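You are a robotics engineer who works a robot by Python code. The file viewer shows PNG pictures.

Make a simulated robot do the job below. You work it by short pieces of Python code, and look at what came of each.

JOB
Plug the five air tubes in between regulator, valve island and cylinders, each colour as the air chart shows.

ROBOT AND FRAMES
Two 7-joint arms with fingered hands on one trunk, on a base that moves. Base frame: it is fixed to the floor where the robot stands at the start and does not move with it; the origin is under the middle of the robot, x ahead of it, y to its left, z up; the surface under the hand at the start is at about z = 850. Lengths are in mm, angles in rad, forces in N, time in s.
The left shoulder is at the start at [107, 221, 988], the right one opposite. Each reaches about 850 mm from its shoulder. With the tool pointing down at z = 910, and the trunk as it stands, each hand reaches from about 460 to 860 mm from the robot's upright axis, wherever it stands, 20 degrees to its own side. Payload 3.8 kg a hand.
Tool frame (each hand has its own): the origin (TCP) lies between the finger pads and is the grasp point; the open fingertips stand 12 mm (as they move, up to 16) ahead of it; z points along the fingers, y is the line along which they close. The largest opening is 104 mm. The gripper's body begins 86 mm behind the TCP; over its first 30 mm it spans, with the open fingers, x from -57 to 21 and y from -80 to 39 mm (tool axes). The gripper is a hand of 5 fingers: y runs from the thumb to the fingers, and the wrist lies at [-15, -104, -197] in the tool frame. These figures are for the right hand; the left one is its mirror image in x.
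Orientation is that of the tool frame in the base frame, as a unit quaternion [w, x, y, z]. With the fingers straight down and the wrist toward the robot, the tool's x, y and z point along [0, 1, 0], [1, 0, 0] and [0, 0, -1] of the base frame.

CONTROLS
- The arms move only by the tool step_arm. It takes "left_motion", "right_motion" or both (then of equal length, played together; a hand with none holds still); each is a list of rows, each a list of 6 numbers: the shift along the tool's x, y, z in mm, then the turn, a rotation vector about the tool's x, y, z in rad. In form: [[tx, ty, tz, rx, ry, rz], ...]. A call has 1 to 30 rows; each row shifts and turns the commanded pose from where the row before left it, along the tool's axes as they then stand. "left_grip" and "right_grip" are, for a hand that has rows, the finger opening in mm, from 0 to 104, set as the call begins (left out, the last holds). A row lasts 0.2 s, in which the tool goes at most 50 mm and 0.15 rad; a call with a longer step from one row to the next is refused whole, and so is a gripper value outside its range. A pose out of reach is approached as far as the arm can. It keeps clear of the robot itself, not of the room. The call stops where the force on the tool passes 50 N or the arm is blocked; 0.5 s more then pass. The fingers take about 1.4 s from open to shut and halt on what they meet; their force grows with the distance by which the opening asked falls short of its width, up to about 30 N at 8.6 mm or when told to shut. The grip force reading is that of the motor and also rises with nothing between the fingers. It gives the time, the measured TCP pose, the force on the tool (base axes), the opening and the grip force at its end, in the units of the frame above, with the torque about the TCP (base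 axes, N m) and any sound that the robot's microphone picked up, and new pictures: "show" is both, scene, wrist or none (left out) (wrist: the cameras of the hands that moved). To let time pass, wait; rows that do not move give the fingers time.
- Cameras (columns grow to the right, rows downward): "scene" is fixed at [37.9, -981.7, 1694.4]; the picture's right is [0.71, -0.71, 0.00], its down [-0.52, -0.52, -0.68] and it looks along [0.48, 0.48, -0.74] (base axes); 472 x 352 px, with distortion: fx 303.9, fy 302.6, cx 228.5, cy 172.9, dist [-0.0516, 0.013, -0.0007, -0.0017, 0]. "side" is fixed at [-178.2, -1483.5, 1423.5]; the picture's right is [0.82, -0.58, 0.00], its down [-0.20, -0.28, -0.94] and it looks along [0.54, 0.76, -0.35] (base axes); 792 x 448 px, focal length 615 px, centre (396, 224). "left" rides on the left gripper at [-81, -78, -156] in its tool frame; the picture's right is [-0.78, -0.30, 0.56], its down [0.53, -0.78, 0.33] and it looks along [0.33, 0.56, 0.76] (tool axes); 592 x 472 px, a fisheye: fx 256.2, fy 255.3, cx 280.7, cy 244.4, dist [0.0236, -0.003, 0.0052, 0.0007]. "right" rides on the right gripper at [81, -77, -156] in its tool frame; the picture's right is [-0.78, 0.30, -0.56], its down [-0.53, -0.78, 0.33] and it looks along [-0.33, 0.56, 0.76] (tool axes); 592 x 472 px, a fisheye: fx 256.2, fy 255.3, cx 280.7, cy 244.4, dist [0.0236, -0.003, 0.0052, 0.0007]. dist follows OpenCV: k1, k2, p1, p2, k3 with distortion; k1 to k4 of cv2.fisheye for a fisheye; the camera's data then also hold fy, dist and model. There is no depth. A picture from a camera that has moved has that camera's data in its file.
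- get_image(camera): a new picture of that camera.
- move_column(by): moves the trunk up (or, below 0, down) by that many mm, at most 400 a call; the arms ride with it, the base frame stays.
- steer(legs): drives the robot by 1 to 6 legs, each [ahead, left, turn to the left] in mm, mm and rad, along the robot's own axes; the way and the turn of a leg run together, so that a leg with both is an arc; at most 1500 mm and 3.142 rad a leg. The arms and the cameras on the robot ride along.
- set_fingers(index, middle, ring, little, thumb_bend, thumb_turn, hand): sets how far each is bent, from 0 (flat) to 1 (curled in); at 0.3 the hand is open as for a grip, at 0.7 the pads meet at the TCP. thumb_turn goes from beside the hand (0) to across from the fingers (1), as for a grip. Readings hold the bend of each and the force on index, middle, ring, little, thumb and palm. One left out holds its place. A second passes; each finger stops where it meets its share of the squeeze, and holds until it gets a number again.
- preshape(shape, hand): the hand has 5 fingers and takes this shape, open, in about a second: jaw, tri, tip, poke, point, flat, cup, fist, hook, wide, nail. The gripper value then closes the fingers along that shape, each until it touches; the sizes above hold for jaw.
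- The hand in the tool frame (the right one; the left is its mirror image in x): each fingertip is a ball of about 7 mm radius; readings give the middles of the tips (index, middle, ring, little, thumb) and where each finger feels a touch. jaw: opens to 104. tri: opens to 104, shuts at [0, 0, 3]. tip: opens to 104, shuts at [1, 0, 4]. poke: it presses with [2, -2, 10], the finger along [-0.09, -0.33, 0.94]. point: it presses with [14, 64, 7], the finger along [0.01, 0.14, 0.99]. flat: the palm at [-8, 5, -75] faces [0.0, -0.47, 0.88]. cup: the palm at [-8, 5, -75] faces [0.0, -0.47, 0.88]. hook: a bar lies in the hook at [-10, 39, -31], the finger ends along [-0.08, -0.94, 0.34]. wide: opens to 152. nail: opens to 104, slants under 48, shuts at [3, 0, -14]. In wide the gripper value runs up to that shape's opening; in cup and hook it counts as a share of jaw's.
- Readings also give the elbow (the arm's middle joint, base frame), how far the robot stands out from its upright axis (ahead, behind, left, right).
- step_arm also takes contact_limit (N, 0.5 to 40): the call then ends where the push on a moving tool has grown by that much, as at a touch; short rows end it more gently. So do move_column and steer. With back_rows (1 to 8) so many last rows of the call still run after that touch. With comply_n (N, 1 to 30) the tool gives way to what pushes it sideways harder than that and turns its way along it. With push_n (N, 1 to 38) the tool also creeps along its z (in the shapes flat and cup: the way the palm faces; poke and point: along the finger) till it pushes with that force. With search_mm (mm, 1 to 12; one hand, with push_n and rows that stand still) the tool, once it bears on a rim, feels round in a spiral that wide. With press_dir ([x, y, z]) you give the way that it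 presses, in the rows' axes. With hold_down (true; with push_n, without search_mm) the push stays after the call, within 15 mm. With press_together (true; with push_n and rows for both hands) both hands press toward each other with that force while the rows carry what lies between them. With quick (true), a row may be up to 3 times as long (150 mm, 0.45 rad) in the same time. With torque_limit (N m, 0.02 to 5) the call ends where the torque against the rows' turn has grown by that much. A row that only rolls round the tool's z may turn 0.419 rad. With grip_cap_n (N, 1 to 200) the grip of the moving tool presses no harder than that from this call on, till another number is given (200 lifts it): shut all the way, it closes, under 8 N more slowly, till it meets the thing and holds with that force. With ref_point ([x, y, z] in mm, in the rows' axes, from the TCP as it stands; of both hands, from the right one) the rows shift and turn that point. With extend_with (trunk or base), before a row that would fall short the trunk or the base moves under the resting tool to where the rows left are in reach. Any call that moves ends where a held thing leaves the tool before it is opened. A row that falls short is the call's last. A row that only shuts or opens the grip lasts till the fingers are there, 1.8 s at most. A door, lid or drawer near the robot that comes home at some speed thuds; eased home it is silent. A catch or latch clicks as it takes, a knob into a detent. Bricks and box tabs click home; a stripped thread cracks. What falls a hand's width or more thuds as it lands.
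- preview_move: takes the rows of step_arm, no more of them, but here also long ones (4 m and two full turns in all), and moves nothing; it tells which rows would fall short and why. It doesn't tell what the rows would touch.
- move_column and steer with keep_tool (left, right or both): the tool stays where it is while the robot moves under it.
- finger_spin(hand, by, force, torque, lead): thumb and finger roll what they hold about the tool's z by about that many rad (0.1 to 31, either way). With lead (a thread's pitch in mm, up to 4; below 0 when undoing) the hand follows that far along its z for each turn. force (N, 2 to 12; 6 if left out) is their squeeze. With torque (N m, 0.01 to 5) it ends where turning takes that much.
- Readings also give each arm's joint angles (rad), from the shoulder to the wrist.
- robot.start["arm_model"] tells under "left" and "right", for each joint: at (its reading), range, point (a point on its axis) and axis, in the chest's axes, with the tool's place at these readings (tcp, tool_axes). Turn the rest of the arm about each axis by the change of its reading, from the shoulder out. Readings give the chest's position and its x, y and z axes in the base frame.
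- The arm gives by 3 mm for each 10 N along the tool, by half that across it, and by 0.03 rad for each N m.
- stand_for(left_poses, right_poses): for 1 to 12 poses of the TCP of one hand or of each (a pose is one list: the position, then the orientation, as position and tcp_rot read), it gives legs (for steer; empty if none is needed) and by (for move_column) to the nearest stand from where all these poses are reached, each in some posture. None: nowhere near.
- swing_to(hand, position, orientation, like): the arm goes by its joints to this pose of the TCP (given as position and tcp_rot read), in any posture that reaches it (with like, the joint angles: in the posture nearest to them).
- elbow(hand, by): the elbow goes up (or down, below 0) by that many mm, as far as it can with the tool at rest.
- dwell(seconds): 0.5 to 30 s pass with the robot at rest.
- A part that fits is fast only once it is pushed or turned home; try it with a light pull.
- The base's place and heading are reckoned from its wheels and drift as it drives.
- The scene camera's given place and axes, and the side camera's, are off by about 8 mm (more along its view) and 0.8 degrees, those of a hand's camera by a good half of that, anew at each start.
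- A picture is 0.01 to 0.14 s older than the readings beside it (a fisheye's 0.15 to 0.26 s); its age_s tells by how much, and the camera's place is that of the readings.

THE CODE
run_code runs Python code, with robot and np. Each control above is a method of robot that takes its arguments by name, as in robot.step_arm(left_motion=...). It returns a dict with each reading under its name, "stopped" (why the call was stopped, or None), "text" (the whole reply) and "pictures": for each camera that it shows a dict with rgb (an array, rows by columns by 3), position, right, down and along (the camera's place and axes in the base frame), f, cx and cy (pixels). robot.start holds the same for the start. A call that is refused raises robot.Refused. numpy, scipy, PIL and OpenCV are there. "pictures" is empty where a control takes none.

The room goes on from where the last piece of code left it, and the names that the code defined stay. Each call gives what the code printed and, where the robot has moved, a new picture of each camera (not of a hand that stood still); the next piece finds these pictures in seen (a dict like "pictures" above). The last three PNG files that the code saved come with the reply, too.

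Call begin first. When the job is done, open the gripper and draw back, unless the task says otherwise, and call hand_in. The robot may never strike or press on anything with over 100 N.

Request:
begin()

```text
The code runs in /workdir/runs/start0.
clock: 0.0
left_position: [597.1, -42.6, 1208.2]
left_tcp_rot: [0.0, 0.707, 0.707, 0.0]
left_wrist_force: [-0.9, 0.8, -0.2]
left_wrist_torque: [0.02, 0.02, 0.0]
left_opening: 104.0
left_grip_force: 0.1
left_shape: jaw
left_bend: [0.3, 0.3, 0.3, 0.3, 0.3, 0.97]
left_finger forces: [0.0, 0.0, 0.0, 0.1, 0.1, 0.0]
left_fingertips: [[-5.9, 58.1, 2.7], [11.0, 58.5, 4.7], [27.1, 59.6, 0.4], [42.6, 56.4, -18.4], [0.2, -58.6, 1.5]]
left_joint angles: [2.686, -0.216, -1.297, 0.382, -1.758, 1.772, -2.545]
left_elbow: [303.5, 130.5, 1186.9]
right_position: [366.8, -470.7, 1228.1]
right_tcp_rot: [0.0, 0.707, 0.707, 0.0]
right_wrist_force: [0.5, -0.1, -0.6]
right_wrist_torque: [-0.02, -0.04, 0.01]
right_opening: 103.7
right_grip_force: 0.1
right_shape: jaw
right_bend: [0.3, 0.3, 0.3, 0.3, 0.3, 0.97]
right_finger forces: [0.0, 0.0, 0.0, 0.0, 0.1, 0.0]
right_fingertips: [[5.4, 58.3, 2.9], [-11.2, 59.2, 4.6], [-28.9, 59.7, -0.4], [-43.1, 57.0, -18.9], [-0.1, -59.2, 2.4]]
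right_joint angles: [0.607, 2.077, 0.668, 1.272, 1.972, -1.906, 0.033]
right_elbow: [90.7, -467.8, 1146.1]
trunk travel left (down, up): [-90.0, 367.0]
robot x, y, heading: [0.6, -4.1, -0.002]
stands out: [673.0, 316.0, 300.0, 533.0]
chest position: [69.6, -0.5, 1002.5]
chest axes: [[0.9396, 0.0001, -0.3423], [0.0, 1.0, 0.0001], [0.3423, -0.0001, 0.9396]]
at 0 s; pictures: scene, right, left, side
```

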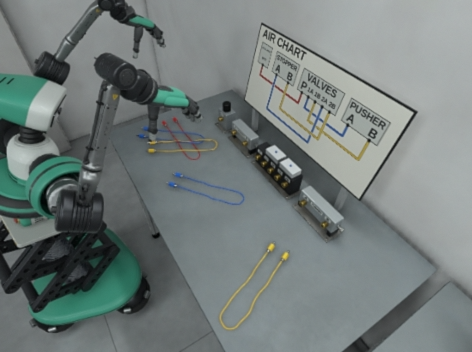

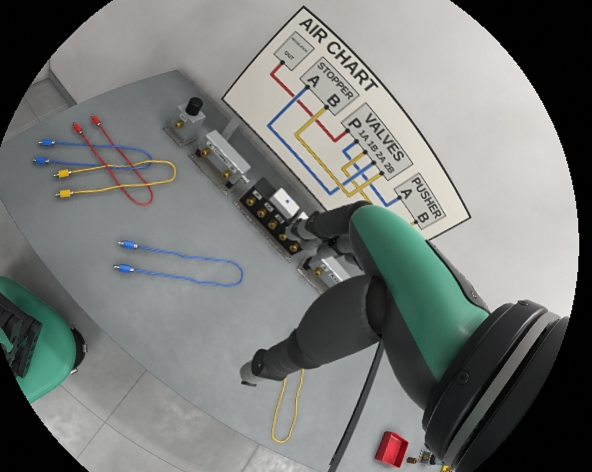

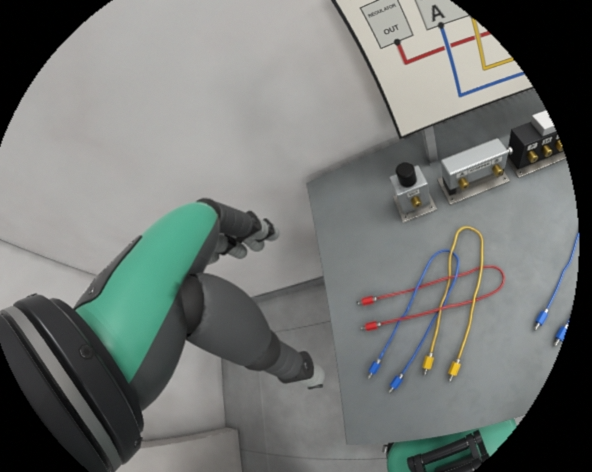

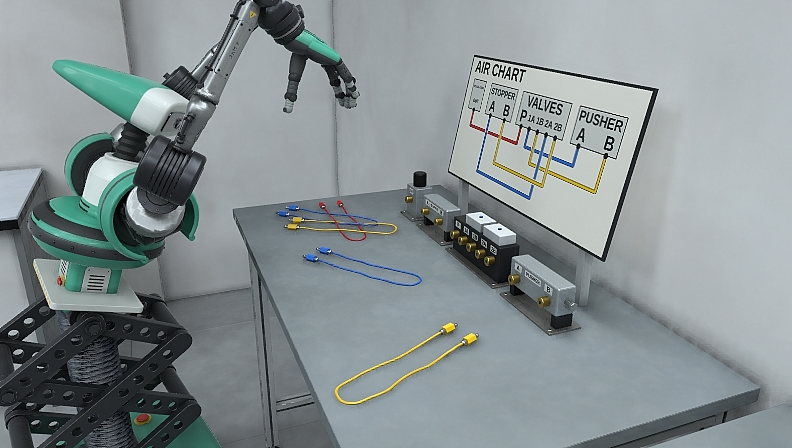

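```python
import numpy as np, cv2
from PIL import Image
print(robot.start.keys())
P=robot.start['pictures']
for k,v in P.items():
    print(k,{a:(b if a!='rgb' else b.shape) for a,b in v.items()})
def crop(img,x0,y0,x1,y1,s,name):
    im=Image.fromarray(img[y0:y1,x0:x1]).resize(((x1-x0)*s,(y1-y0)*s),Image.BICUBIC); im.save(name)
crop(P['side']['rgb'],440,40,680,280,4,'a.png')
crop(P['right']['rgb'],200,0,480,290,4,'b.png')
crop(P['side']['rgb'],260,160,600,420,3,'c.png')
print(robot.start['arm_model'])
```

```text
dict_keys(['stopped', 'text', 'clock', 'left_position', 'left_tcp_rot', 'left_wrist_force', 'left_wrist_torque', 'left_opening', 'left_grip_force', 'left_shape', 'left_bend', 'left_finger forces', 'left_fingertips', 'left_joint angles', 'left_elbow', 'right_position', 'right_tcp_rot', 'right_wrist_force', 'right_wrist_torque', 'right_opening', 'right_grip_force', 'right_shape', 'right_bend', 'right_finger forces', 'right_fingertips', 'right_joint angles', 'right_elbow', 'trunk travel left (down, up)', 'robot x, y, heading', 'stands out', 'chest position', 'chest axes', 'pictures', 'arm_model'])
scene {'position': array([  37.9, -981.7, 1694.4]), 'right': array([ 0.7075, -0.7067,  0.    ]), 'down': array([-0.5206, -0.5213, -0.6762]), 'along': array([ 0.4778,  0.4784, -0.7367]), 'f': 303.9, 'cx': 228.5, 'cy': 172.9, 'fy': 302.6, 'dist': array([-0.0516,  0.013 , -0.0007, -0.0017,  0.    ]), 'model': 'radial', 'age_s': 0.024, 'rgb': (352, 472, 3)}
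right {'position': array([ 290.5, -387.6, 1385.4]), 'right': array([ 0.2962, -0.7765,  0.5562]), 'down': array([-0.7769, -0.5346, -0.3328]), 'along': array([ 0.5558, -0.3335, -0.7615]), 'f': 256.2, 'cx': 280.7, 'cy': 244.4, 'fy': 255.3, 'dist': array([ 0.0236, -0.003 ,  0.0052,  0.0007]), 'model': 'fisheye', 'age_s': 0.193, 'rgb': (472, 592, 3)}
left {'position': array([ 519.8, -123.7, 1365.1]), 'right': array([-0.2957, -0.7759, -0.5573]), 'down': array([-0.7761,  0.5353, -0.3335]), 'along': array([ 0.5571,  0.3339, -0.7603]), 'f': 256.2, 'cx': 280.7, 'cy': 244.4, 'fy': 255.3, 'dist': array([ 0.0236, -0.003 ,  0.0052,  0.0007]), 'model': 'fisheye', 'age_s': 0.23, 'rgb': (472, 592, 3)}
side {'position': array([ -178.2, -1483.5,  1423.5]), 'right': array([ 0.816 , -0.5781,  0.    ]), 'down': array([-0.2017, -0.2847, -0.9372]), 'along': array([ 0.5417,  0.7647, -0.3489]), 'f': 615.4, 'cx': 396.0, 'cy': 224.0, 'age_s': 0.044, 'rgb': (448, 792, 3)}
{'left': {'at': [2.68641, -0.21712, -1.2973, 0.38275, -1.75755, 1.77168, -2.54434], 'range': [[-1.15192, 2.96706], [-0.40143, 2.56563], [-2.56563, 2.56563], [0.03491, 2.51327], [-2.86234, 2.86234], [-2.00713, 2.00713], [-3.00197, 3.00197]], 'point': [[39.6, 152.2, 0.1], [39.6, 221.2, 0.1], [77.2, 202.4, 77.0], [155.0, 130.5, 254.3], [197.6, 96.1, 348.6], [258.6, -26.7, 524.5], [304.7, -26.7, 494.6]], 'axis': [[0.0, -1.0, 0.0001], [-0.8983, 0.0001, 0.4394], [-0.429, 0.2154, -0.8772], [0.8394, -0.2638, -0.4753], [-0.2733, 0.5509, -0.7885], [0.3058, 0.827, 0.4718], [-0.8391, -0.0001, 0.544]], 'slides': [False, False, False, False, False, False, False], 'tcp': [424.3, -41.7, 375.0], 'tool_axes': [[-0.0002, 1.0, -0.0001], [0.9394, 0.0002, 0.3428], [0.3428, -0.0001, -0.9394]]}, 'right': {'at': [0.60772, 2.07729, 0.66846, 1.27287, 1.97187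, -1.9059, 0.03246], 'range': [[-1.15192, 2.96706], [-0.40143, 2.56563], [-2.56563, 2.56563], [0.03491, 2.51327], [-2.86234, 2.86234], [-2.00713, 2.00713], [-3.00197, 3.00197]], 'point': [[39.6, -151.9, 0.2], [39.6, -221.0, 0.2], [15.3, -297.6, 35.1], [-31.4, -467.4, 142.9], [-17.2, -491.5, 248.3], [36.0, -484.6, 464.8], [82.1, -484.6, 434.8]], 'axis': [[0.0, -1.0, 0.0001], [-0.8208, 0.0, -0.5713], [-0.2772, -0.8744, 0.3983], [-0.9007, 0.3808, 0.2091], [0.2383, 0.0308, 0.9707], [0.0173, -0.9995, 0.0275], [0.8387, -0.0004, -0.5446]], 'slides': [False, False, False, False, False, False, False], 'tcp': [201.6, -469.7, 315.2], 'tool_axes': [[0.0004, 1.0, -0.0002], [0.9397, -0.0003, 0.342], [0.342, -0.0004, -0.9397]]}}
at 0 s; pictures: a.png, b.png, c.png
```

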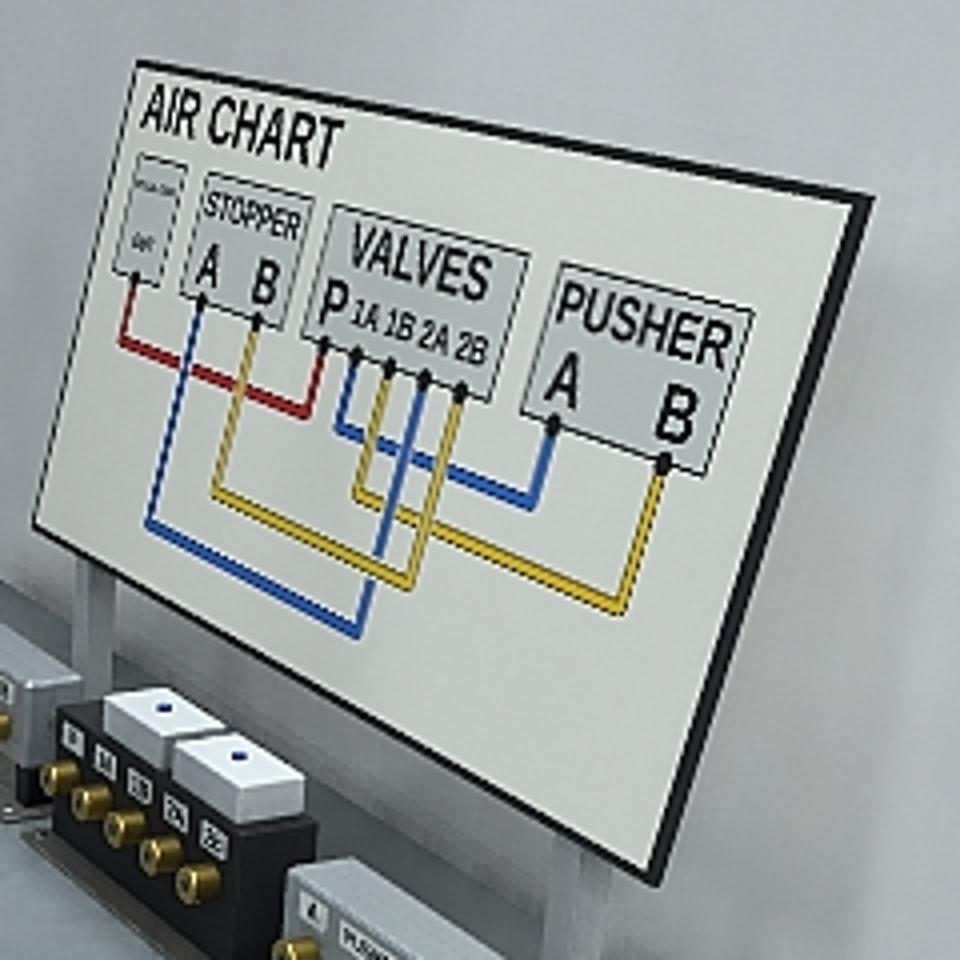

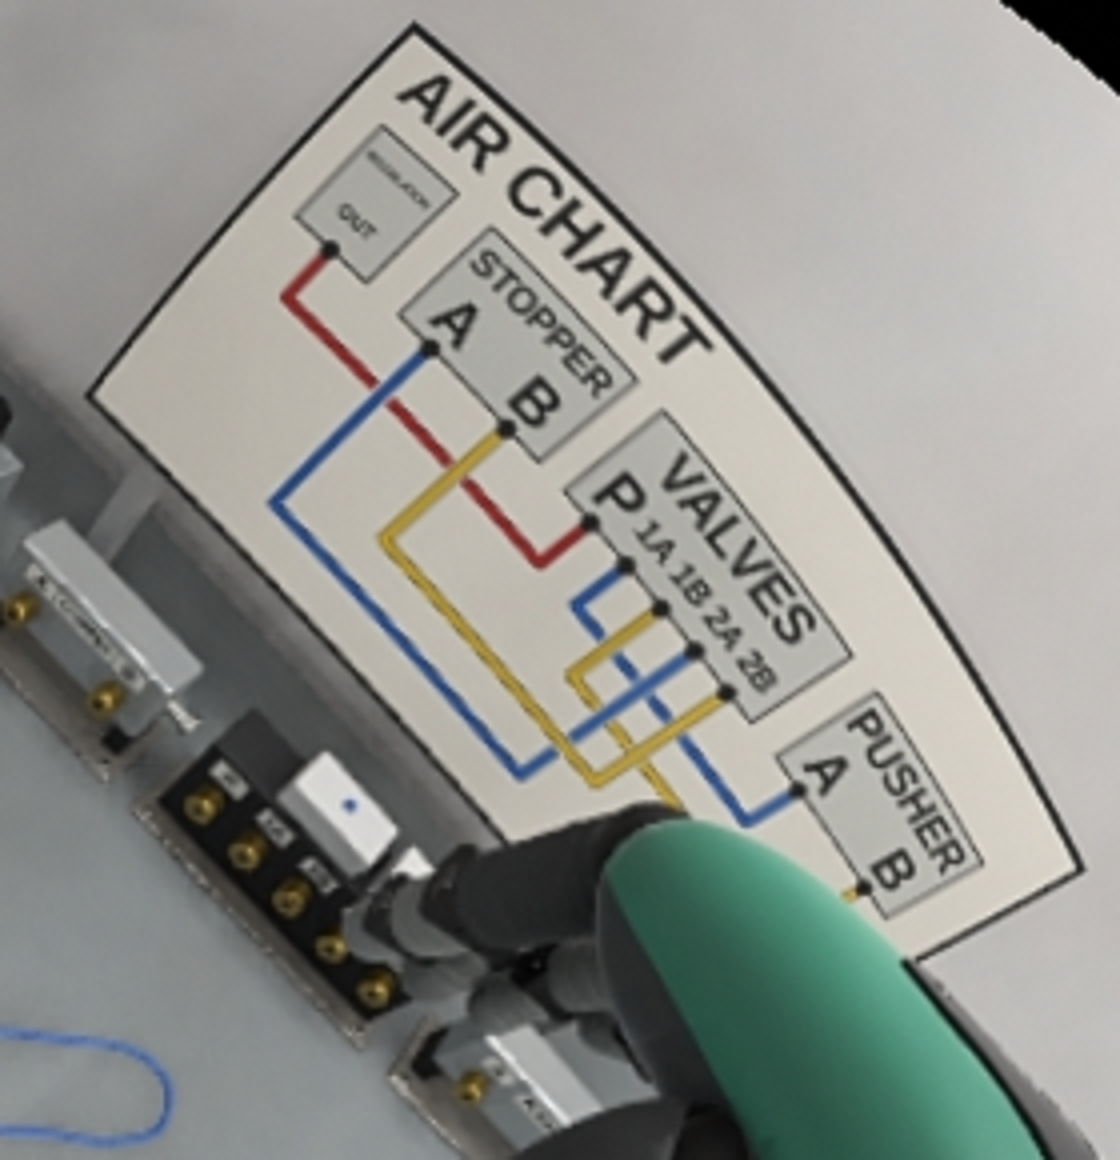

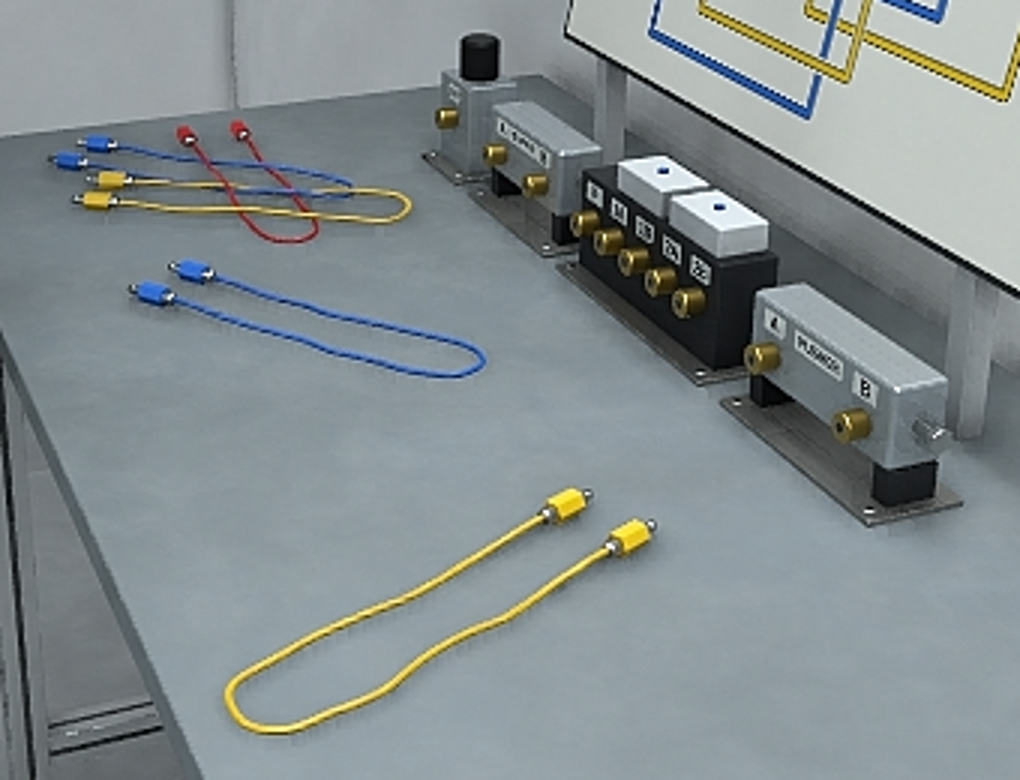

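```python
from scipy.spatial.transform import Rotation as Rot
np.set_printoptions(precision=2,suppress=True,linewidth=160)
def camR(c): return np.array([c['right'],c['down'],c['along']],float)
def Kof(c): return np.array([[c['f'],0,c['cx']],[0,c.get('fy',c['f']),c['cy']],[0,0,1.]])
def proj(c,X):
    X=np.atleast_2d(np.array(X,float)); Y=(X-c['position'])@camR(c).T
    m=c.get('model'); fx=c['f']; fy=c.get('fy',fx)
    if m=='fisheye':
        r=np.hypot(Y[:,0],Y[:,1]); th=np.arctan2(r,Y[:,2]); k=c['dist']
        td=th*(1+k[0]*th**2+k[1]*th**4+k[2]*th**6+k[3]*th**8)
        s=td/np.maximum(r,1e-9)
        return np.c_[c['cx']+fx*Y[:,0]*s,c['cy']+fy*Y[:,1]*s]
    d=c.get('dist',np.zeros(5))
    return cv2.projectPoints(Y,np.zeros(3),np.zeros(3),Kof(c),np.array(d,float))[0][:,0]
def ray(c,uv):
    uv=np.array(uv,float); m=c.get('model'); fx=c['f']; fy=c.get('fy',fx)
    if m=='fisheye':
        x=(uv[0]-c['cx'])/fx; y=(uv[1]-c['cy'])/fy; td=np.hypot(x,y); k=c['dist']; th=td
        for i in range(30): th=td/(1+k[0]*th**2+k[1]*th**4+k[2]*th**6+k[3]*th**8)
        s=np.sin(th)/max(td,1e-9); d=np.array([x*s,y*s,np.cos(th)])
    else:
        p=cv2.undistortPoints(uv.reshape(1,1,2),Kof(c),np.array(c.get('dist',np.zeros(5)),float))[0,0]; d=np.r_[p,1]
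    d=camR(c).T@d; return d/np.linalg.norm(d)
def onz(c,uv,z):
    d=ray(c,uv); return c['position']+d*(z-c['position'][2])/d[2]
def tri(obs):
    A=np.zeros((3,3)); b=np.zeros(3)
    for c,uv in obs:
        d=ray(c,uv); M=np.eye(3)-np.outer(d,d); A+=M; b+=M@c['position']
    X=np.linalg.solve(A,b)
    return X,[np.round(proj(c,X)[0]-uv,1) for c,uv in obs]
S,Sd,Lc,Rc=P['scene'],P['side'],P['left'],P['right']
sd=lambda x,y:(260+(x+.5)/3-.5,160+(y+.5)/3-.5)
rb=lambda x,y:(200+(x+.5)/4-.5,(y+.5)/4-.5)
print('OUT',tri([(Sd,sd(441,118)),(Lc,(417,203)),(Rc,(178,125))]))
print('sA',tri([(Sd,sd(490,154)),(Lc,(465,185)),(Rc,rb(16,610))]))
print('sB',tri([(Sd,sd(530,185)),(Lc,(499,170)),(Rc,rb(102,700))]))
print('P',tri([(Sd,sd(577,224)),(Lc,(533,158)),(Rc,rb(200,807))]))
print('2B',tri([(Sd,sd(680,304)),(Rc,rb(373,990))]))
print('pA',tri([(Sd,sd(755,359)),(Rc,rb(470,1090))]))
print('pB',onz(Sd,sd(843,427),900))
for n,a,b,c in [('red1',(186,137),(373,326),(78,129)),('red2',(239,130),(369,300),(96,120)),('bl1',(98,145),(375,368),(48,143)),('bl2',(70,161),(397,381),(41,160)),('y1',(110,180),(429,364),(64,173)),('y2',(98,200),(455,369),(65,193)),('b3',(193,271),(542,318),(129,245)),('b4',(154,294),(561,333),(125,268))]:
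    print(n,tri([(Sd,sd(*a)),(Lc,b),(Rc,c)]))
print(onz(Sd,sd(566,503),857),onz(Sd,sd(630,536),857),onz(Sd,sd(240,715),853))
print(onz(S,(271,247),857),onz(S,(285,256),857))
for uv in [(234,210),(330,447),(758,388),(440,186)]: print(onz(Sd,uv,850))
```

```text
OUT (array([ 752.38, -219.39,  913.74]), [array([ 0. , -1.1]), array([-1.3, -1.1]), array([-0.7,  2.1])])
sA (array([ 727.79, -318.91,  912.38]), [array([-0.9, -0.9]), array([-2.1, -1.6]), array([0.1, 2.4])])
sB (array([ 709.62, -396.06,  911.9 ]), [array([-0.8, -1.1]), array([-2.2, -0.6]), array([0.6, 2.3])])
P (array([ 687.7 , -480.6 ,  908.85]), [array([-0.9, -0.7]), array([-1.8, -1.3]), array([0.1, 1.9])])
2B (array([ 656.13, -632.61,  903.51]), [array([ 0.2, -0.2]), array([-0.2,  0.1])])
pA (array([ 634.82, -725.65,  903.16]), [array([ 0.1, -0.1]), array([-0.1,  0. ])])
pB [ 614.24 -820.05  900.  ]
red1 (array([601.1 , -23.38, 872.33]), [array([ 0.3, -1.4]), array([-1.6, -0.5]), array([-0.3,  2.7])])
red2 (array([650.16, -38.29, 874.33]), [array([ 0.4, -1.5]), array([-1.8, -0.3]), array([-0.3,  2.8])])
bl1 (array([525.66,   5.92, 870.62]), [array([ 0.7, -1.2]), array([-1.3, -0.7]), array([-0.8,  2.6])])
bl2 (array([484.15, -20.69, 871.37]), [array([ 0.5, -1.3]), array([-2. ,  0.4]), array([0.4, 2.9])])
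y1 (array([489.94, -88.34, 872.26]), [array([ 0.5, -1.5]), array([-1.5, -1.7]), array([-1.1,  3.2])])
y2 (array([ 458.48, -125.2 ,  871.13]), [array([-0.1, -1.3]), array([-1.7, -1.1]), array([-0.1,  2.7])])
b3 (array([ 449.38, -306.38,  868.57]), [array([-0.3, -0.9]), array([-1.3, -1.4]), array([-0.3,  2. ])])
b4 (array([ 405.54, -325.13,  866.78]), [array([-0.2, -1. ]), array([-1.3, -1.2]), array([-0.2,  2. ])])
[ 467.7  -736.32  857.  ] [ 473.74 -787.47  857.  ] [ 202.8  -798.47  853.  ]
[ 454.39 -749.27  857.  ] [ 460.72 -798.71  857.  ]
[402.13 133.04 850.  ]
[ 139.24 -880.83  850.  ]
[  749.07 -1149.39   850.  ]
[1028.78  -23.4   850.  ]
at 0 s; pictures: none, as the robot has not moved
```

```python
import time
ST=dict(robot.start)
def upd(r):
    for k,v in r.items():
        if k not in('pictures',): ST[k]=v
    return r
def q2R(q): return Rot.from_quat([q[1],q[2],q[3],q[0]]).as_matrix()
def R2q(R):
    q=Rot.from_matrix(R).as_quat(); return [float(q[3]),float(q[0]),float(q[1]),float(q[2])]
def pose(h): return np.array(ST[h+'_position'],float),q2R(ST[h+'_tcp_rot'])
def rows_between(p0,R0,p1,R1,step=40,rstep=0.12,nmin=1):
    rv=Rot.from_matrix(R0.T@R1).as_rotvec()
    n=int(max(nmin,np.ceil(np.linalg.norm(p1-p0)/step),np.ceil(np.linalg.norm(rv)/rstep)))
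    rows=[];R=R0.copy();dR=Rot.from_rotvec(rv/n).as_matrix()
    for i in range(n):
        rows.append([float(a) for a in np.r_[R.T@((p1-p0)/n),rv/n]]); R=R@dR
    return rows
def brief(r,h):
    print(h,'t',r['clock'],'p',r[h+'_position'],'F',r[h+'_wrist_force'],'open',r[h+'_opening'],'gf',r[h+'_grip_force'],'stop:',r['stopped'])
def step(h,rows,grip=None,**kw):
    a={h+'_motion':rows}
    if grip is not None: a[h+'_grip']=grip
    return upd(robot.step_arm(**a,**kw))
for sh in ['tri','tip','nail']:
    r=upd(robot.preshape(shape=sh,hand='right'))
    print(sh,'open',r['right_fingertips'],r['right_bend'])
    for g in (34,14):
        r=step('right',[[0]*6]*5,grip=g,show='wrist')
        print(sh,g,r['right_opening'],r['right_fingertips'],r['right_bend'])
    sp=robot.get_image(camera='side')['pictures']['side']['rgb']
    a=cv2.resize(sp[0:160,220:420],None,fx=2.95,fy=2.95,interpolation=cv2.INTER_CUBIC)
    Image.fromarray(np.hstack([r['pictures']['right']['rgb'],a[:472]])).save(sh+'.png')
print(r['text'])
```

```text
tri open [[7.8, 57.4, 2.9], [-8.4, 58.2, 4.1], [-24.7, -8.2, -50.5], [-37.1, -8.7, -55.8], [-0.1, -59.2, 2.4]] [0.31, 0.3, 0.92, 0.92, 0.3, 0.97]
tri 34 34.1 [[8.5, 23.8, 4.3], [-9.0, 23.5, 4.4], [-25.2, -6.8, -54.6], [-37.6, -7.2, -61.8], [0.1, -25.4, 2.5]] [0.57, 0.57, 0.95, 0.96, 0.57, 1.0]
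tri 14 13.4 [[9.0, 13.5, 3.9], [-8.4, 14.6, 4.3], [-25.2, -6.8, -54.6], [-36.3, -8.5, -60.5], [-0.1, -14.6, 2.6]] [0.64, 0.65, 0.95, 0.96, 0.65, 1.0]
tip open [[1.0, 57.5, 2.6], [-9.0, -4.5, -42.9], [-25.2, -6.8, -54.6], [-36.3, -8.5, -60.5], [0.0, -58.7, 1.6]] [0.31, 0.91, 0.95, 0.96, 0.33, 0.97]
tip 34 34.3 [[0.0, 23.4, 3.8], [-9.3, -3.9, -47.4], [-25.2, -6.8, -54.6], [-36.8, -8.2, -60.8], [0.0, -24.7, 2.8]] [0.57, 0.93, 0.95, 0.96, 0.57, 1.0]
tip 14 13.0 [[1.0, 13.8, 3.9], [-9.3, -3.9, -47.4], [-25.2, -6.8, -54.6], [-35.6, -8.3, -62.1], [0.5, -15.3, 2.3]] [0.64, 0.93, 0.95, 0.96, 0.65, 1.0]
nail open [[0.2, 57.9, 3.0], [-9.3, -3.9, -47.4], [-25.2, -6.8, -54.6], [-35.6, -8.3, -62.1], [0.0, -58.1, 1.6]] [0.31, 0.93, 0.95, 0.96, 0.32, 0.99]
nail 34 33.7 [[1.5, 24.6, -14.0], [-9.1, -3.9, -48.3], [-25.2, -6.8, -54.6], [-35.6, -8.3, -62.1], [1.1, -24.5, -14.8]] [0.69, 0.93, 0.95, 0.96, 0.5, 1.0]
nail 14 14.0 [[2.9, 13.1, -12.7], [-9.1, -3.9, -46.7], [-25.2, -6.8, -54.6], [-36.9, -8.0, -62.0], [3.4, -15.1, -14.8]] [0.73, 0.93, 0.95, 0.96, 0.5, 1.0]
clock: 15.7
left_position: [597.1, -42.6, 1208.3]
left_tcp_rot: [0.0, 0.707, 0.707, 0.0]
left_wrist_force: [-0.1, 0.4, 0.0]
left_mean force: [-0.06, -0.14, -0.03]
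left_wrist_torque: [-0.01, -0.01, 0.01]
left_opening: 104.0
left_grip_force: 0.1
left_shape: jaw
left_bend: [0.3, 0.3, 0.3, 0.3, 0.3, 0.97]
left_finger forces: [0.0, 0.0, 0.1, 0.0, 0.0, 0.0]
left_fingertips: [[-5.9, 58.1, 2.7], [11.0, 58.5, 4.7], [27.1, 59.6, 0.4], [42.6, 56.4, -18.4], [0.2, -58.6, 1.5]]
left_joint angles: [2.686, -0.216, -1.297, 0.382, -1.758, 1.772, -2.545]
left_elbow: [303.5, 130.5, 1186.9]
right_position: [366.7, -470.7, 1228.1]
right_tcp_rot: [0.0, 0.707, 0.707, 0.0]
right_wrist_force: [1.3, 0.9, 0.6]
right_mean force: [-0.05, 0.02, -0.02]
right_wrist_torque: [0.0, 0.02, -0.01]
right_opening: 14.0
right_grip_force: 0.0
right_shape: nail
right_bend: [0.73, 0.93, 0.95, 0.96, 0.5, 1.0]
right_finger forces: [0.0, 0.0, 0.0, 0.0, 0.0, 0.1]
right_fingertips: [[2.9, 13.1, -12.7], [-9.1, -3.9, -46.7], [-25.2, -6.8, -54.6], [-36.9, -8.0, -62.0], [3.4, -15.1, -14.8]]
right_joint angles: [0.607, 2.077, 0.668, 1.272, 1.972, -1.906, 0.033]
right_elbow: [90.7, -467.8, 1146.1]
right joints allow a turn about the tool's z of: [1.396, -0.698]
trunk travel left (down, up): [-90.0, 367.0]
robot x, y, heading: [0.6, -4.1, -0.002]
stands out: [673.0, 316.0, 300.0, 533.0]
chest position: [69.6, -0.6, 1002.5]
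chest axes: [[0.9396, 0.0001, -0.3423], [0.0, 1.0, 0.0002], [0.3423, -0.0001, 0.9396]]
at 16 s; pictures: scene, right, side, tri.png, tip.png, nail.png
```

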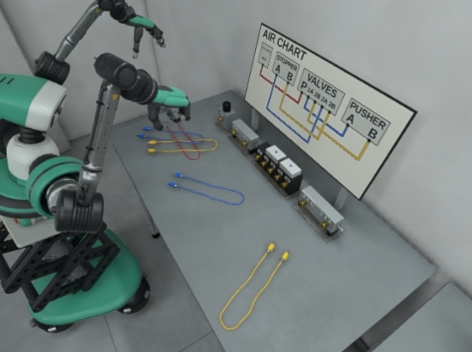

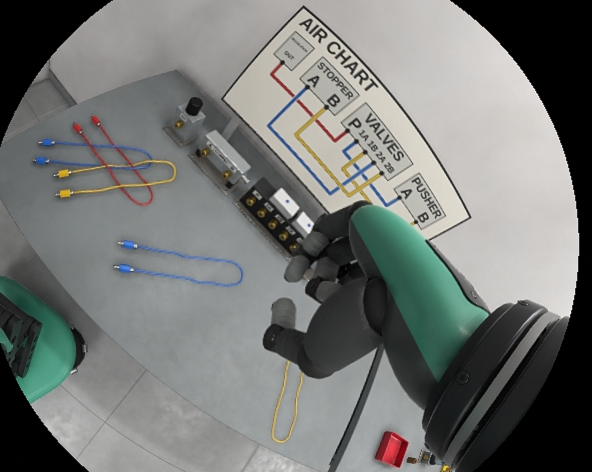

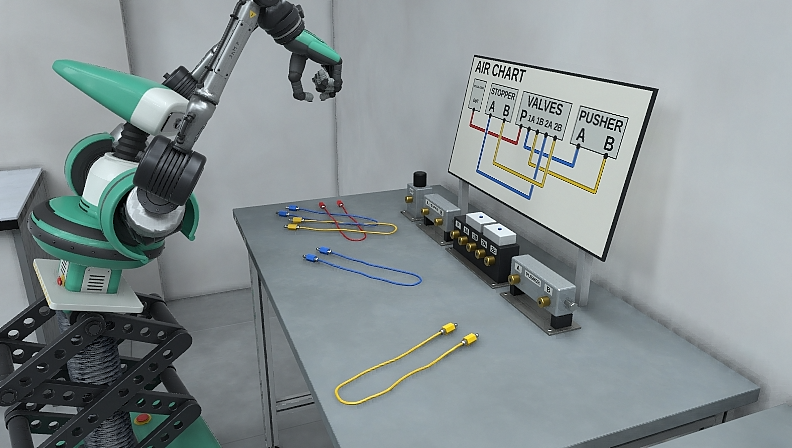

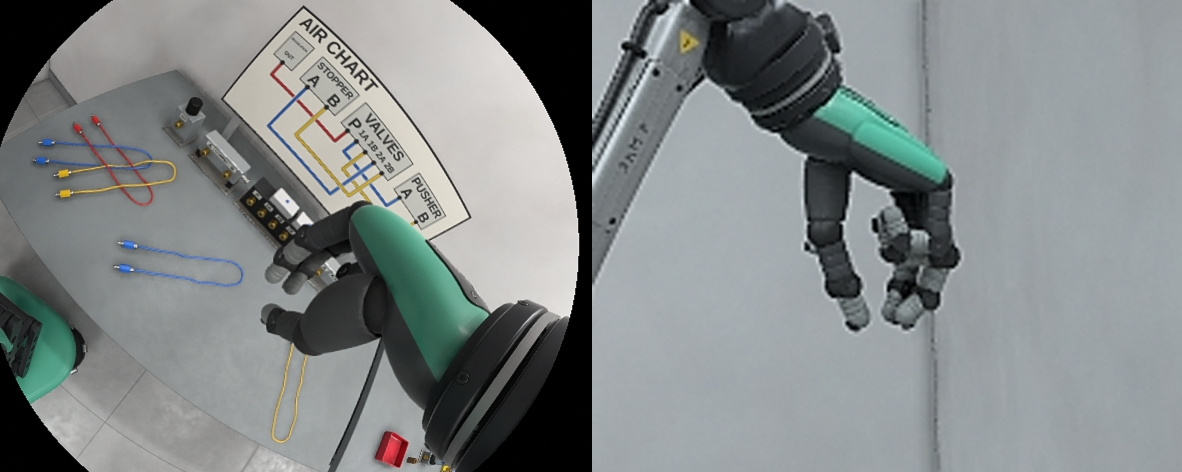

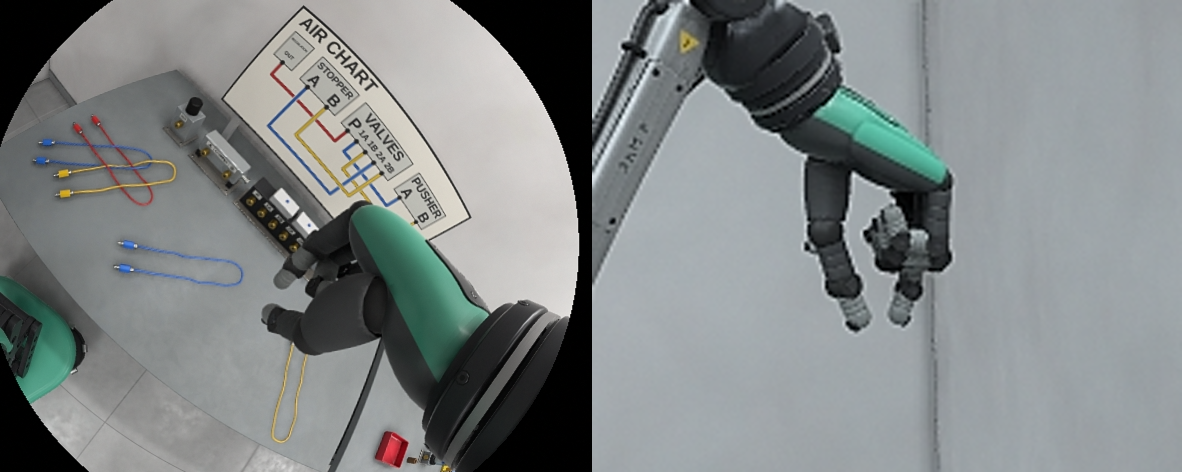

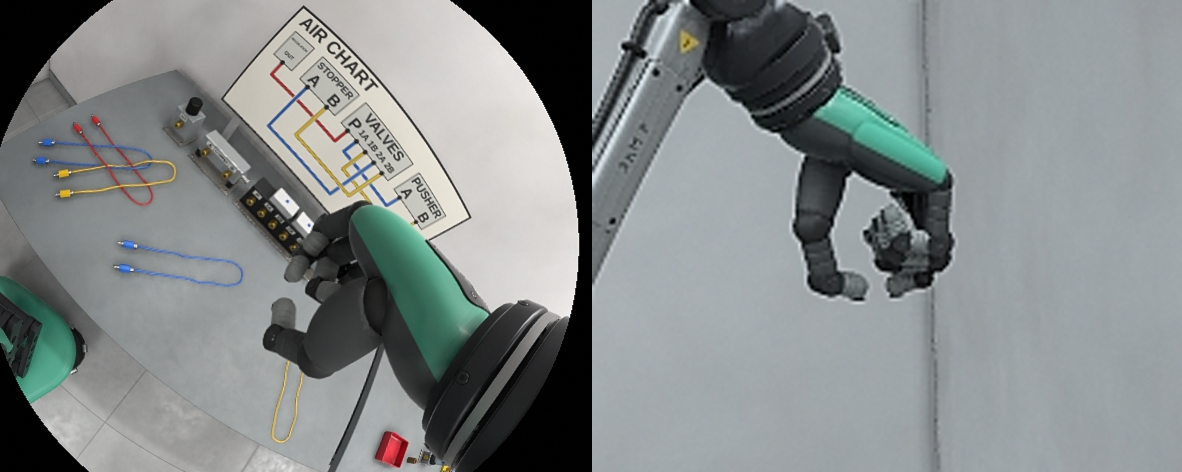

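```python
AM=robot.start['arm_model']
def fk_chest(h,q,full=False):
    m=AM[h]; R=np.eye(3); t=np.zeros(3); pts=[];axs=[]
    for i in range(7):
        a=np.array(m['axis'][i]); a=a/np.linalg.norm(a); p=np.array(m['point'][i])
        pts.append(R@p+t); axs.append(R@a)
        th=q[i]-m['at'][i]; K=np.array([[0,-a[2],a[1]],[a[2],0,-a[0]],[-a[1],a[0],0]])
        Ri=np.eye(3)+np.sin(th)*K+(1-np.cos(th))*K@K
        t=R@(p-Ri@p)+t; R=R@Ri
    T=np.array(m['tool_axes']).T; u_,s_,vt=np.linalg.svd(T); T=u_@vt
    out=(R@np.array(m['tcp'])+t,R@T)
    return out+(np.array(pts),np.array(axs)) if full else out
def chest(): return np.array(ST['chest position']),np.array(ST['chest axes']).T
def fk(h,q,ch=None):
    cp,cR=ch or chest(); p,R,pts,axs=fk_chest(h,q,True); return cp+cR@p,cR@R,pts@cR.T+cp,axs@cR.T
for h in('left','right'):
    p,R,pts,axs=fk(h,ST[h+'_joint angles']); print(p,pose(h)[0]); print(R); print(pts); print('wrist in tool',R.T@(pts[5]-p),'j7 axis in tool',R.T@axs[6])
upd(robot.preshape(shape='tri',hand='right'))
VIEWS=[]
def snap(h,r=None):
    r=r or upd(robot.get_image(camera=h))
    c=dict(r['pictures'][h]); c['hand']=h; c['tp'],c['tR']=pose(h); c['xyh']=ST['robot x, y, heading']; VIEWS.append(c); return c
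def move(h,p,R=None,grip=None,step_=40,rstep=0.12,pad=0,quiet=False,**kw):
    p0,R0=pose(h); R=R0 if R is None else R
    rows=rows_between(p0,R0,np.array(p,float),R,step_,rstep)+[[0.]*6]*pad
    while rows:
        r=step(h,rows[:30],grip,**kw); rows=rows[30:]
        if r['stopped']: break
    if not quiet:
        p1,R1=pose(h); print(h,'t',r['clock'],'p',p1,'err',p1-p,'rerr %.3f'%np.linalg.norm(Rot.from_matrix(R.T@R1).as_rotvec()),'F',r[h+'_wrist_force'],'op',r[h+'_opening'],'stop:',r['stopped'])
    return r
c0=snap('right')
r=move('right',[450,-400,1050],grip=60,pad=2)
c1=snap('right')
print(r['text'])
```

```text
[ 596.99  -41.47 1209.64] [ 597.1  -42.6 1208.3]
[[-0.  1. -0.]
 [ 1.  0. -0.]
 [-0. -0. -1.]]
[[ 106.84  151.6   989.07]
 [ 106.84  220.6   989.08]
 [ 168.53  201.9  1048.45]
 [ 302.43  130.21 1188.41]
 [ 374.83   95.99 1262.42]
 [ 492.59  -26.47 1406.89]
 [ 525.64  -26.46 1363.  ]]
wrist in tool [  15.02 -104.41 -197.25] j7 axis in tool [-0.  -0.6 -0.8]
[ 367.11 -470.56 1229.27] [ 366.7 -470.7 1228.1]
[[ 0.  1. -0.]
 [ 1. -0.  0.]
 [ 0. -0. -1.]]
[[ 106.88 -152.5   989.1 ]
 [ 106.88 -221.6   989.09]
 [  96.03 -298.21 1030.17]
 [  89.15 -468.07 1147.36]
 [ 138.64 -492.3  1241.47]
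 [ 262.88 -485.68 1426.59]
 [ 295.89 -485.64 1382.59]]
wrist in tool [ -15.   -104.45 -197.21] j7 axis in tool [0.  0.6 0.8]
right t 18.5 p [ 450.1 -397.4 1050.2] err [0.1 2.6 0.2] rerr 0.000 F [-0.4, 0.1, -0.2] op 59.2 stop: None
clock: 18.5
left_position: [596.6, -42.2, 1208.5]
left_tcp_rot: [0.0, 0.707, 0.707, 0.0]
left_wrist_force: [-0.7, -0.3, 1.0]
left_mean force: [-0.26, 0.31, -0.16]
left_wrist_torque: [0.0, -0.01, 0.01]
left_opening: 104.0
left_grip_force: 0.0
left_shape: jaw
left_bend: [0.3, 0.3, 0.3, 0.3, 0.3, 0.97]
left_finger forces: [0.1, 0.0, 0.0, 0.1, 0.0, 0.1]
left_fingertips: [[-5.9, 58.1, 2.7], [11.0, 58.5, 4.7], [27.1, 59.6, 0.4], [42.6, 56.4, -18.4], [0.2, -58.6, 1.5]]
left_joint angles: [2.686, -0.215, -1.297, 0.387, -1.758, 1.773, -2.543]
left_elbow: [302.4, 131.8, 1188.2]
right_position: [450.1, -397.4, 1050.2]
right_tcp_rot: [0.0, 0.707, 0.707, 0.0]
right_wrist_force: [-0.4, 0.1, -0.2]
right_mean force: [0.4, -0.21, -0.46]
right_wrist_torque: [-0.02, -0.01, 0.01]
right_opening: 59.2
right_grip_force: 0.1
right_shape: tri
right_bend: [0.47, 0.47, 0.95, 0.96, 0.48, 1.0]
right_finger forces: [0.1, 0.1, 0.0, 0.0, 0.0, 0.0]
right_fingertips: [[8.9, 37.4, 4.1], [-9.1, 36.8, 4.5], [-25.7, -7.5, -55.6], [-36.4, -9.1, -61.2], [-0.2, -37.7, 3.0]]
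right_joint angles: [0.653, 1.637, 0.489, 1.936, 1.682, -1.684, 0.398]
right_elbow: [121.3, -510.6, 1026.8]
right joints allow a turn about the tool's z of: [2.094, -1.92]
trunk travel left (down, up): [-90.0, 367.0]
robot x, y, heading: [0.6, -4.1, -0.002]
stands out: [672.0, 316.0, 300.0, 576.0]
chest position: [69.2, -0.5, 1002.6]
chest axes: [[0.9397, 0.0, -0.3419], [0.0, 1.0, 0.0001], [0.3419, -0.0001, 0.9397]]
at 18 s; pictures: scene, right, side
```

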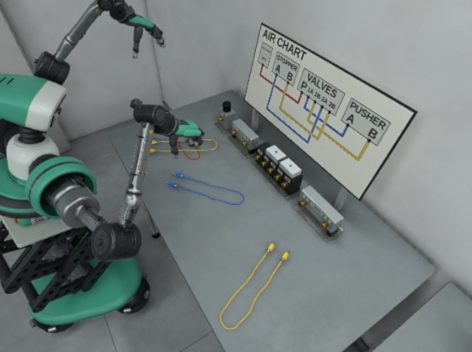

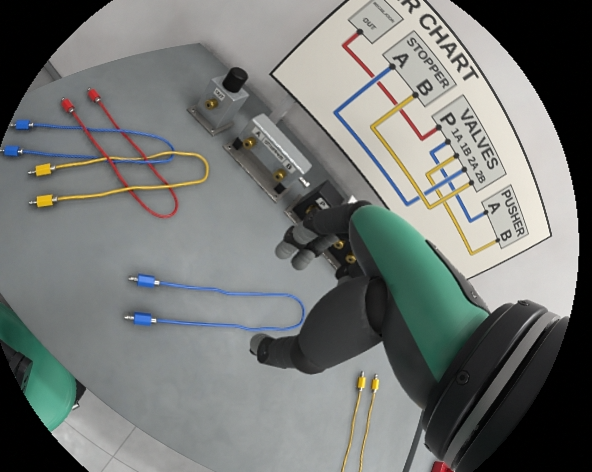

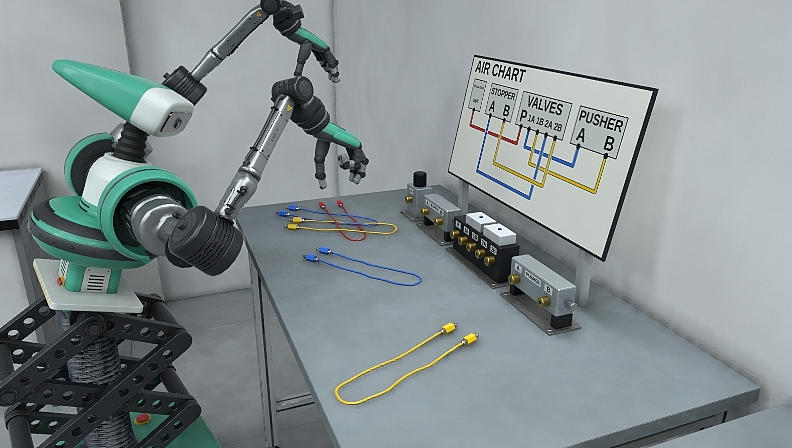

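```python
ua=lambda x,y:(440+(x+.5)/4-.5,40+(y+.5)/4-.5)
def T2(p,a=np.radians(-13)): return np.array([p[0]*np.cos(a)+p[1]*np.sin(a),-p[0]*np.sin(a)+p[1]*np.cos(a),p[2]])
for n,o in [('TL',[(Sd,ua(137,60)),(Rc,rb(413,22)),(S,(261.5,22.5))]),('BL',[(Sd,ua(32,525)),(Rc,rb(88,396)),(Lc,(400,137)),(c1,(270,74))]),('TR',[(Sd,ua(862,196)),(Rc,rb(1083,868)),(c1,(551,236))]),('BR',[(Sd,ua(650,885)),(S,(360,199))])]:
    X,e=tri(o); print(n,X,T2(X),e)
crop(c1['rgb'],100,250,220,340,8,'a.png')
crop(c1['rgb'],0,70,230,230,5,'b.png')
```

```text
TL [ 905.68 -284.37 1281.68] [ 946.44  -73.34 1281.68] [array([-2.1,  0.2]), array([-1. ,  2.2]), array([ 1.4, -1.9])]
BL [ 851.77 -265.77  985.09] [889.72 -67.35 985.09] [array([-0.5, -0.7]), array([-0.2,  1.9]), array([-1.5, -1.1]), array([-0. , -0.1])]
TR [ 768.63 -888.65 1273.71] [ 948.83 -692.97 1273.71] [array([-0.5,  2.7]), array([0.6, 0.9]), array([ 1., -2.])]
BR [ 709.25 -870.58  975.31] [ 886.91 -688.72  975.31] [array([-0.3,  0.2]), array([ 0.2, -0.1])]
at 18 s; pictures: a.png, b.png
```

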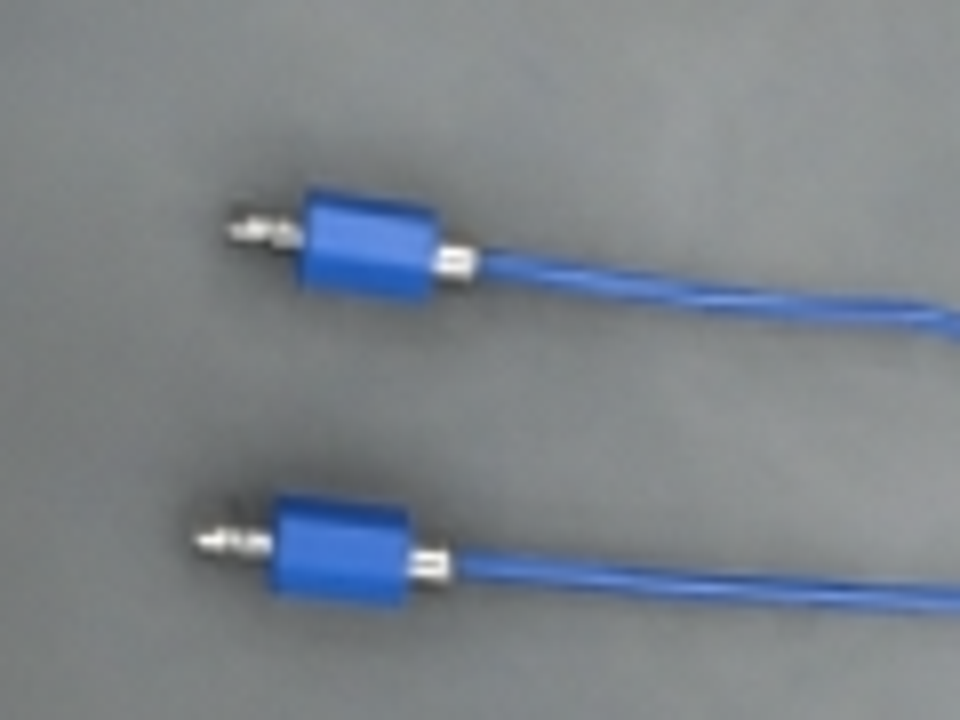

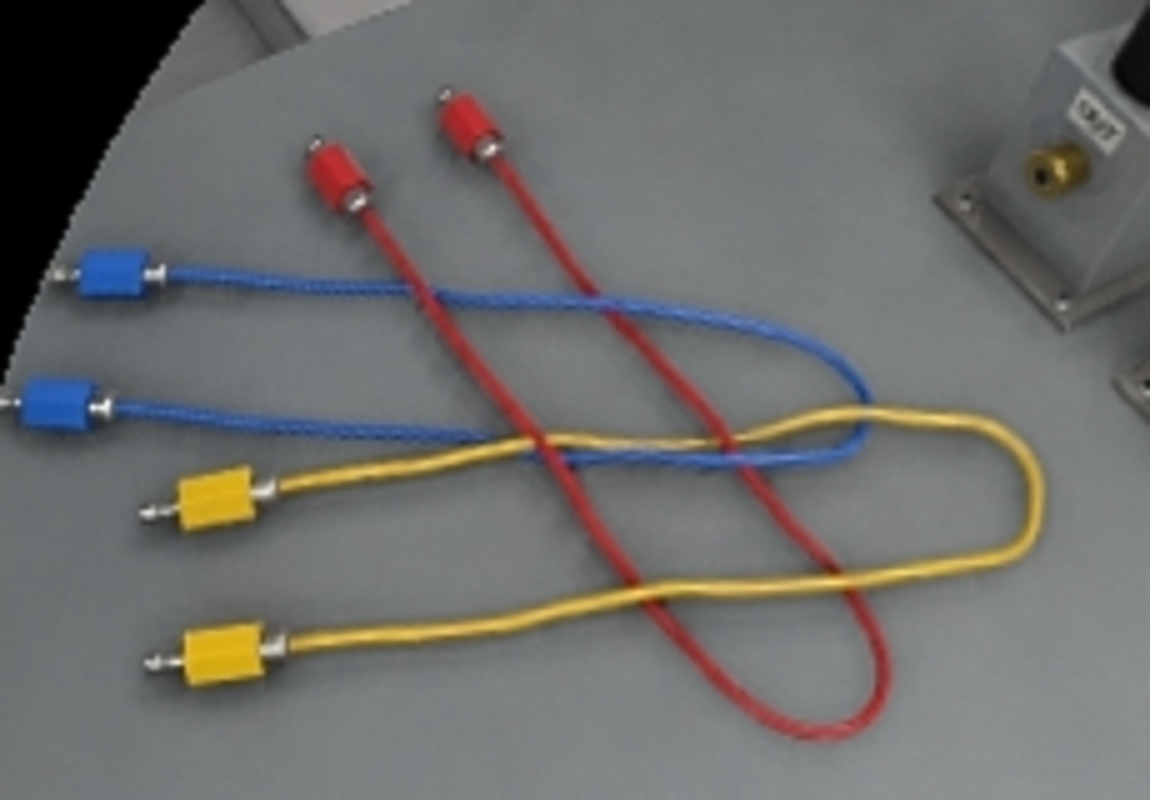

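```python
r=upd(robot.move_column(by=150))
print(r['text'])
```

```text
clock: 20.8
left_position: [509.4, -43.4, 1455.1]
left_tcp_rot: [0.059, 0.703, 0.706, 0.062]
left_wrist_force: [-0.2, -0.1, -0.3]
left_wrist_torque: [0.03, -0.03, -0.04]
left_opening: 104.0
left_grip_force: 0.1
left_shape: jaw
left_bend: [0.3, 0.3, 0.3, 0.3, 0.3, 0.97]
left_finger forces: [0.1, 0.0, 0.1, 0.0, 0.1, 0.1]
left_fingertips: [[-5.9, 58.1, 2.7], [11.0, 58.5, 4.7], [27.1, 59.6, 0.4], [42.6, 56.4, -18.4], [0.2, -58.6, 1.5]]
left_joint angles: [2.621, -0.302, -1.271, 0.216, -1.813, 1.733, -2.625]
left_elbow: [204.4, 109.3, 1386.0]
right_position: [451.1, -399.5, 1198.2]
right_tcp_rot: [0.0, 0.706, 0.708, 0.001]
right_wrist_force: [0.0, 0.6, -0.5]
right_wrist_torque: [-0.01, 0.01, 0.0]
right_opening: 59.3
right_grip_force: 0.1
right_shape: tri
right_bend: [0.47, 0.47, 0.95, 0.96, 0.48, 1.0]
right_finger forces: [0.0, 0.0, 0.0, 0.1, 0.0, 0.1]
right_fingertips: [[8.9, 37.4, 4.1], [-9.1, 36.8, 4.5], [-25.7, -7.5, -55.6], [-36.4, -9.1, -61.2], [-0.2, -37.7, 3.0]]
right_joint angles: [0.295, 1.862, 0.33, 1.831, 1.784, -1.349, 0.351]
right_elbow: [57.3, -497.2, 1259.5]
trunk travel left (down, up): [-240.0, 217.0]
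robot x, y, heading: [0.7, -4.1, -0.002]
stands out: [581.0, 316.0, 300.0, 569.0]
chest position: [7.1, -1.0, 1168.4]
chest axes: [[0.9922, 0.0001, -0.1244], [-0.0001, 1.0, 0.0004], [0.1244, -0.0004, 0.9922]]
the left hand was carried 87.0 mm aside
at 21 s; pictures: scene, right, left, side
```

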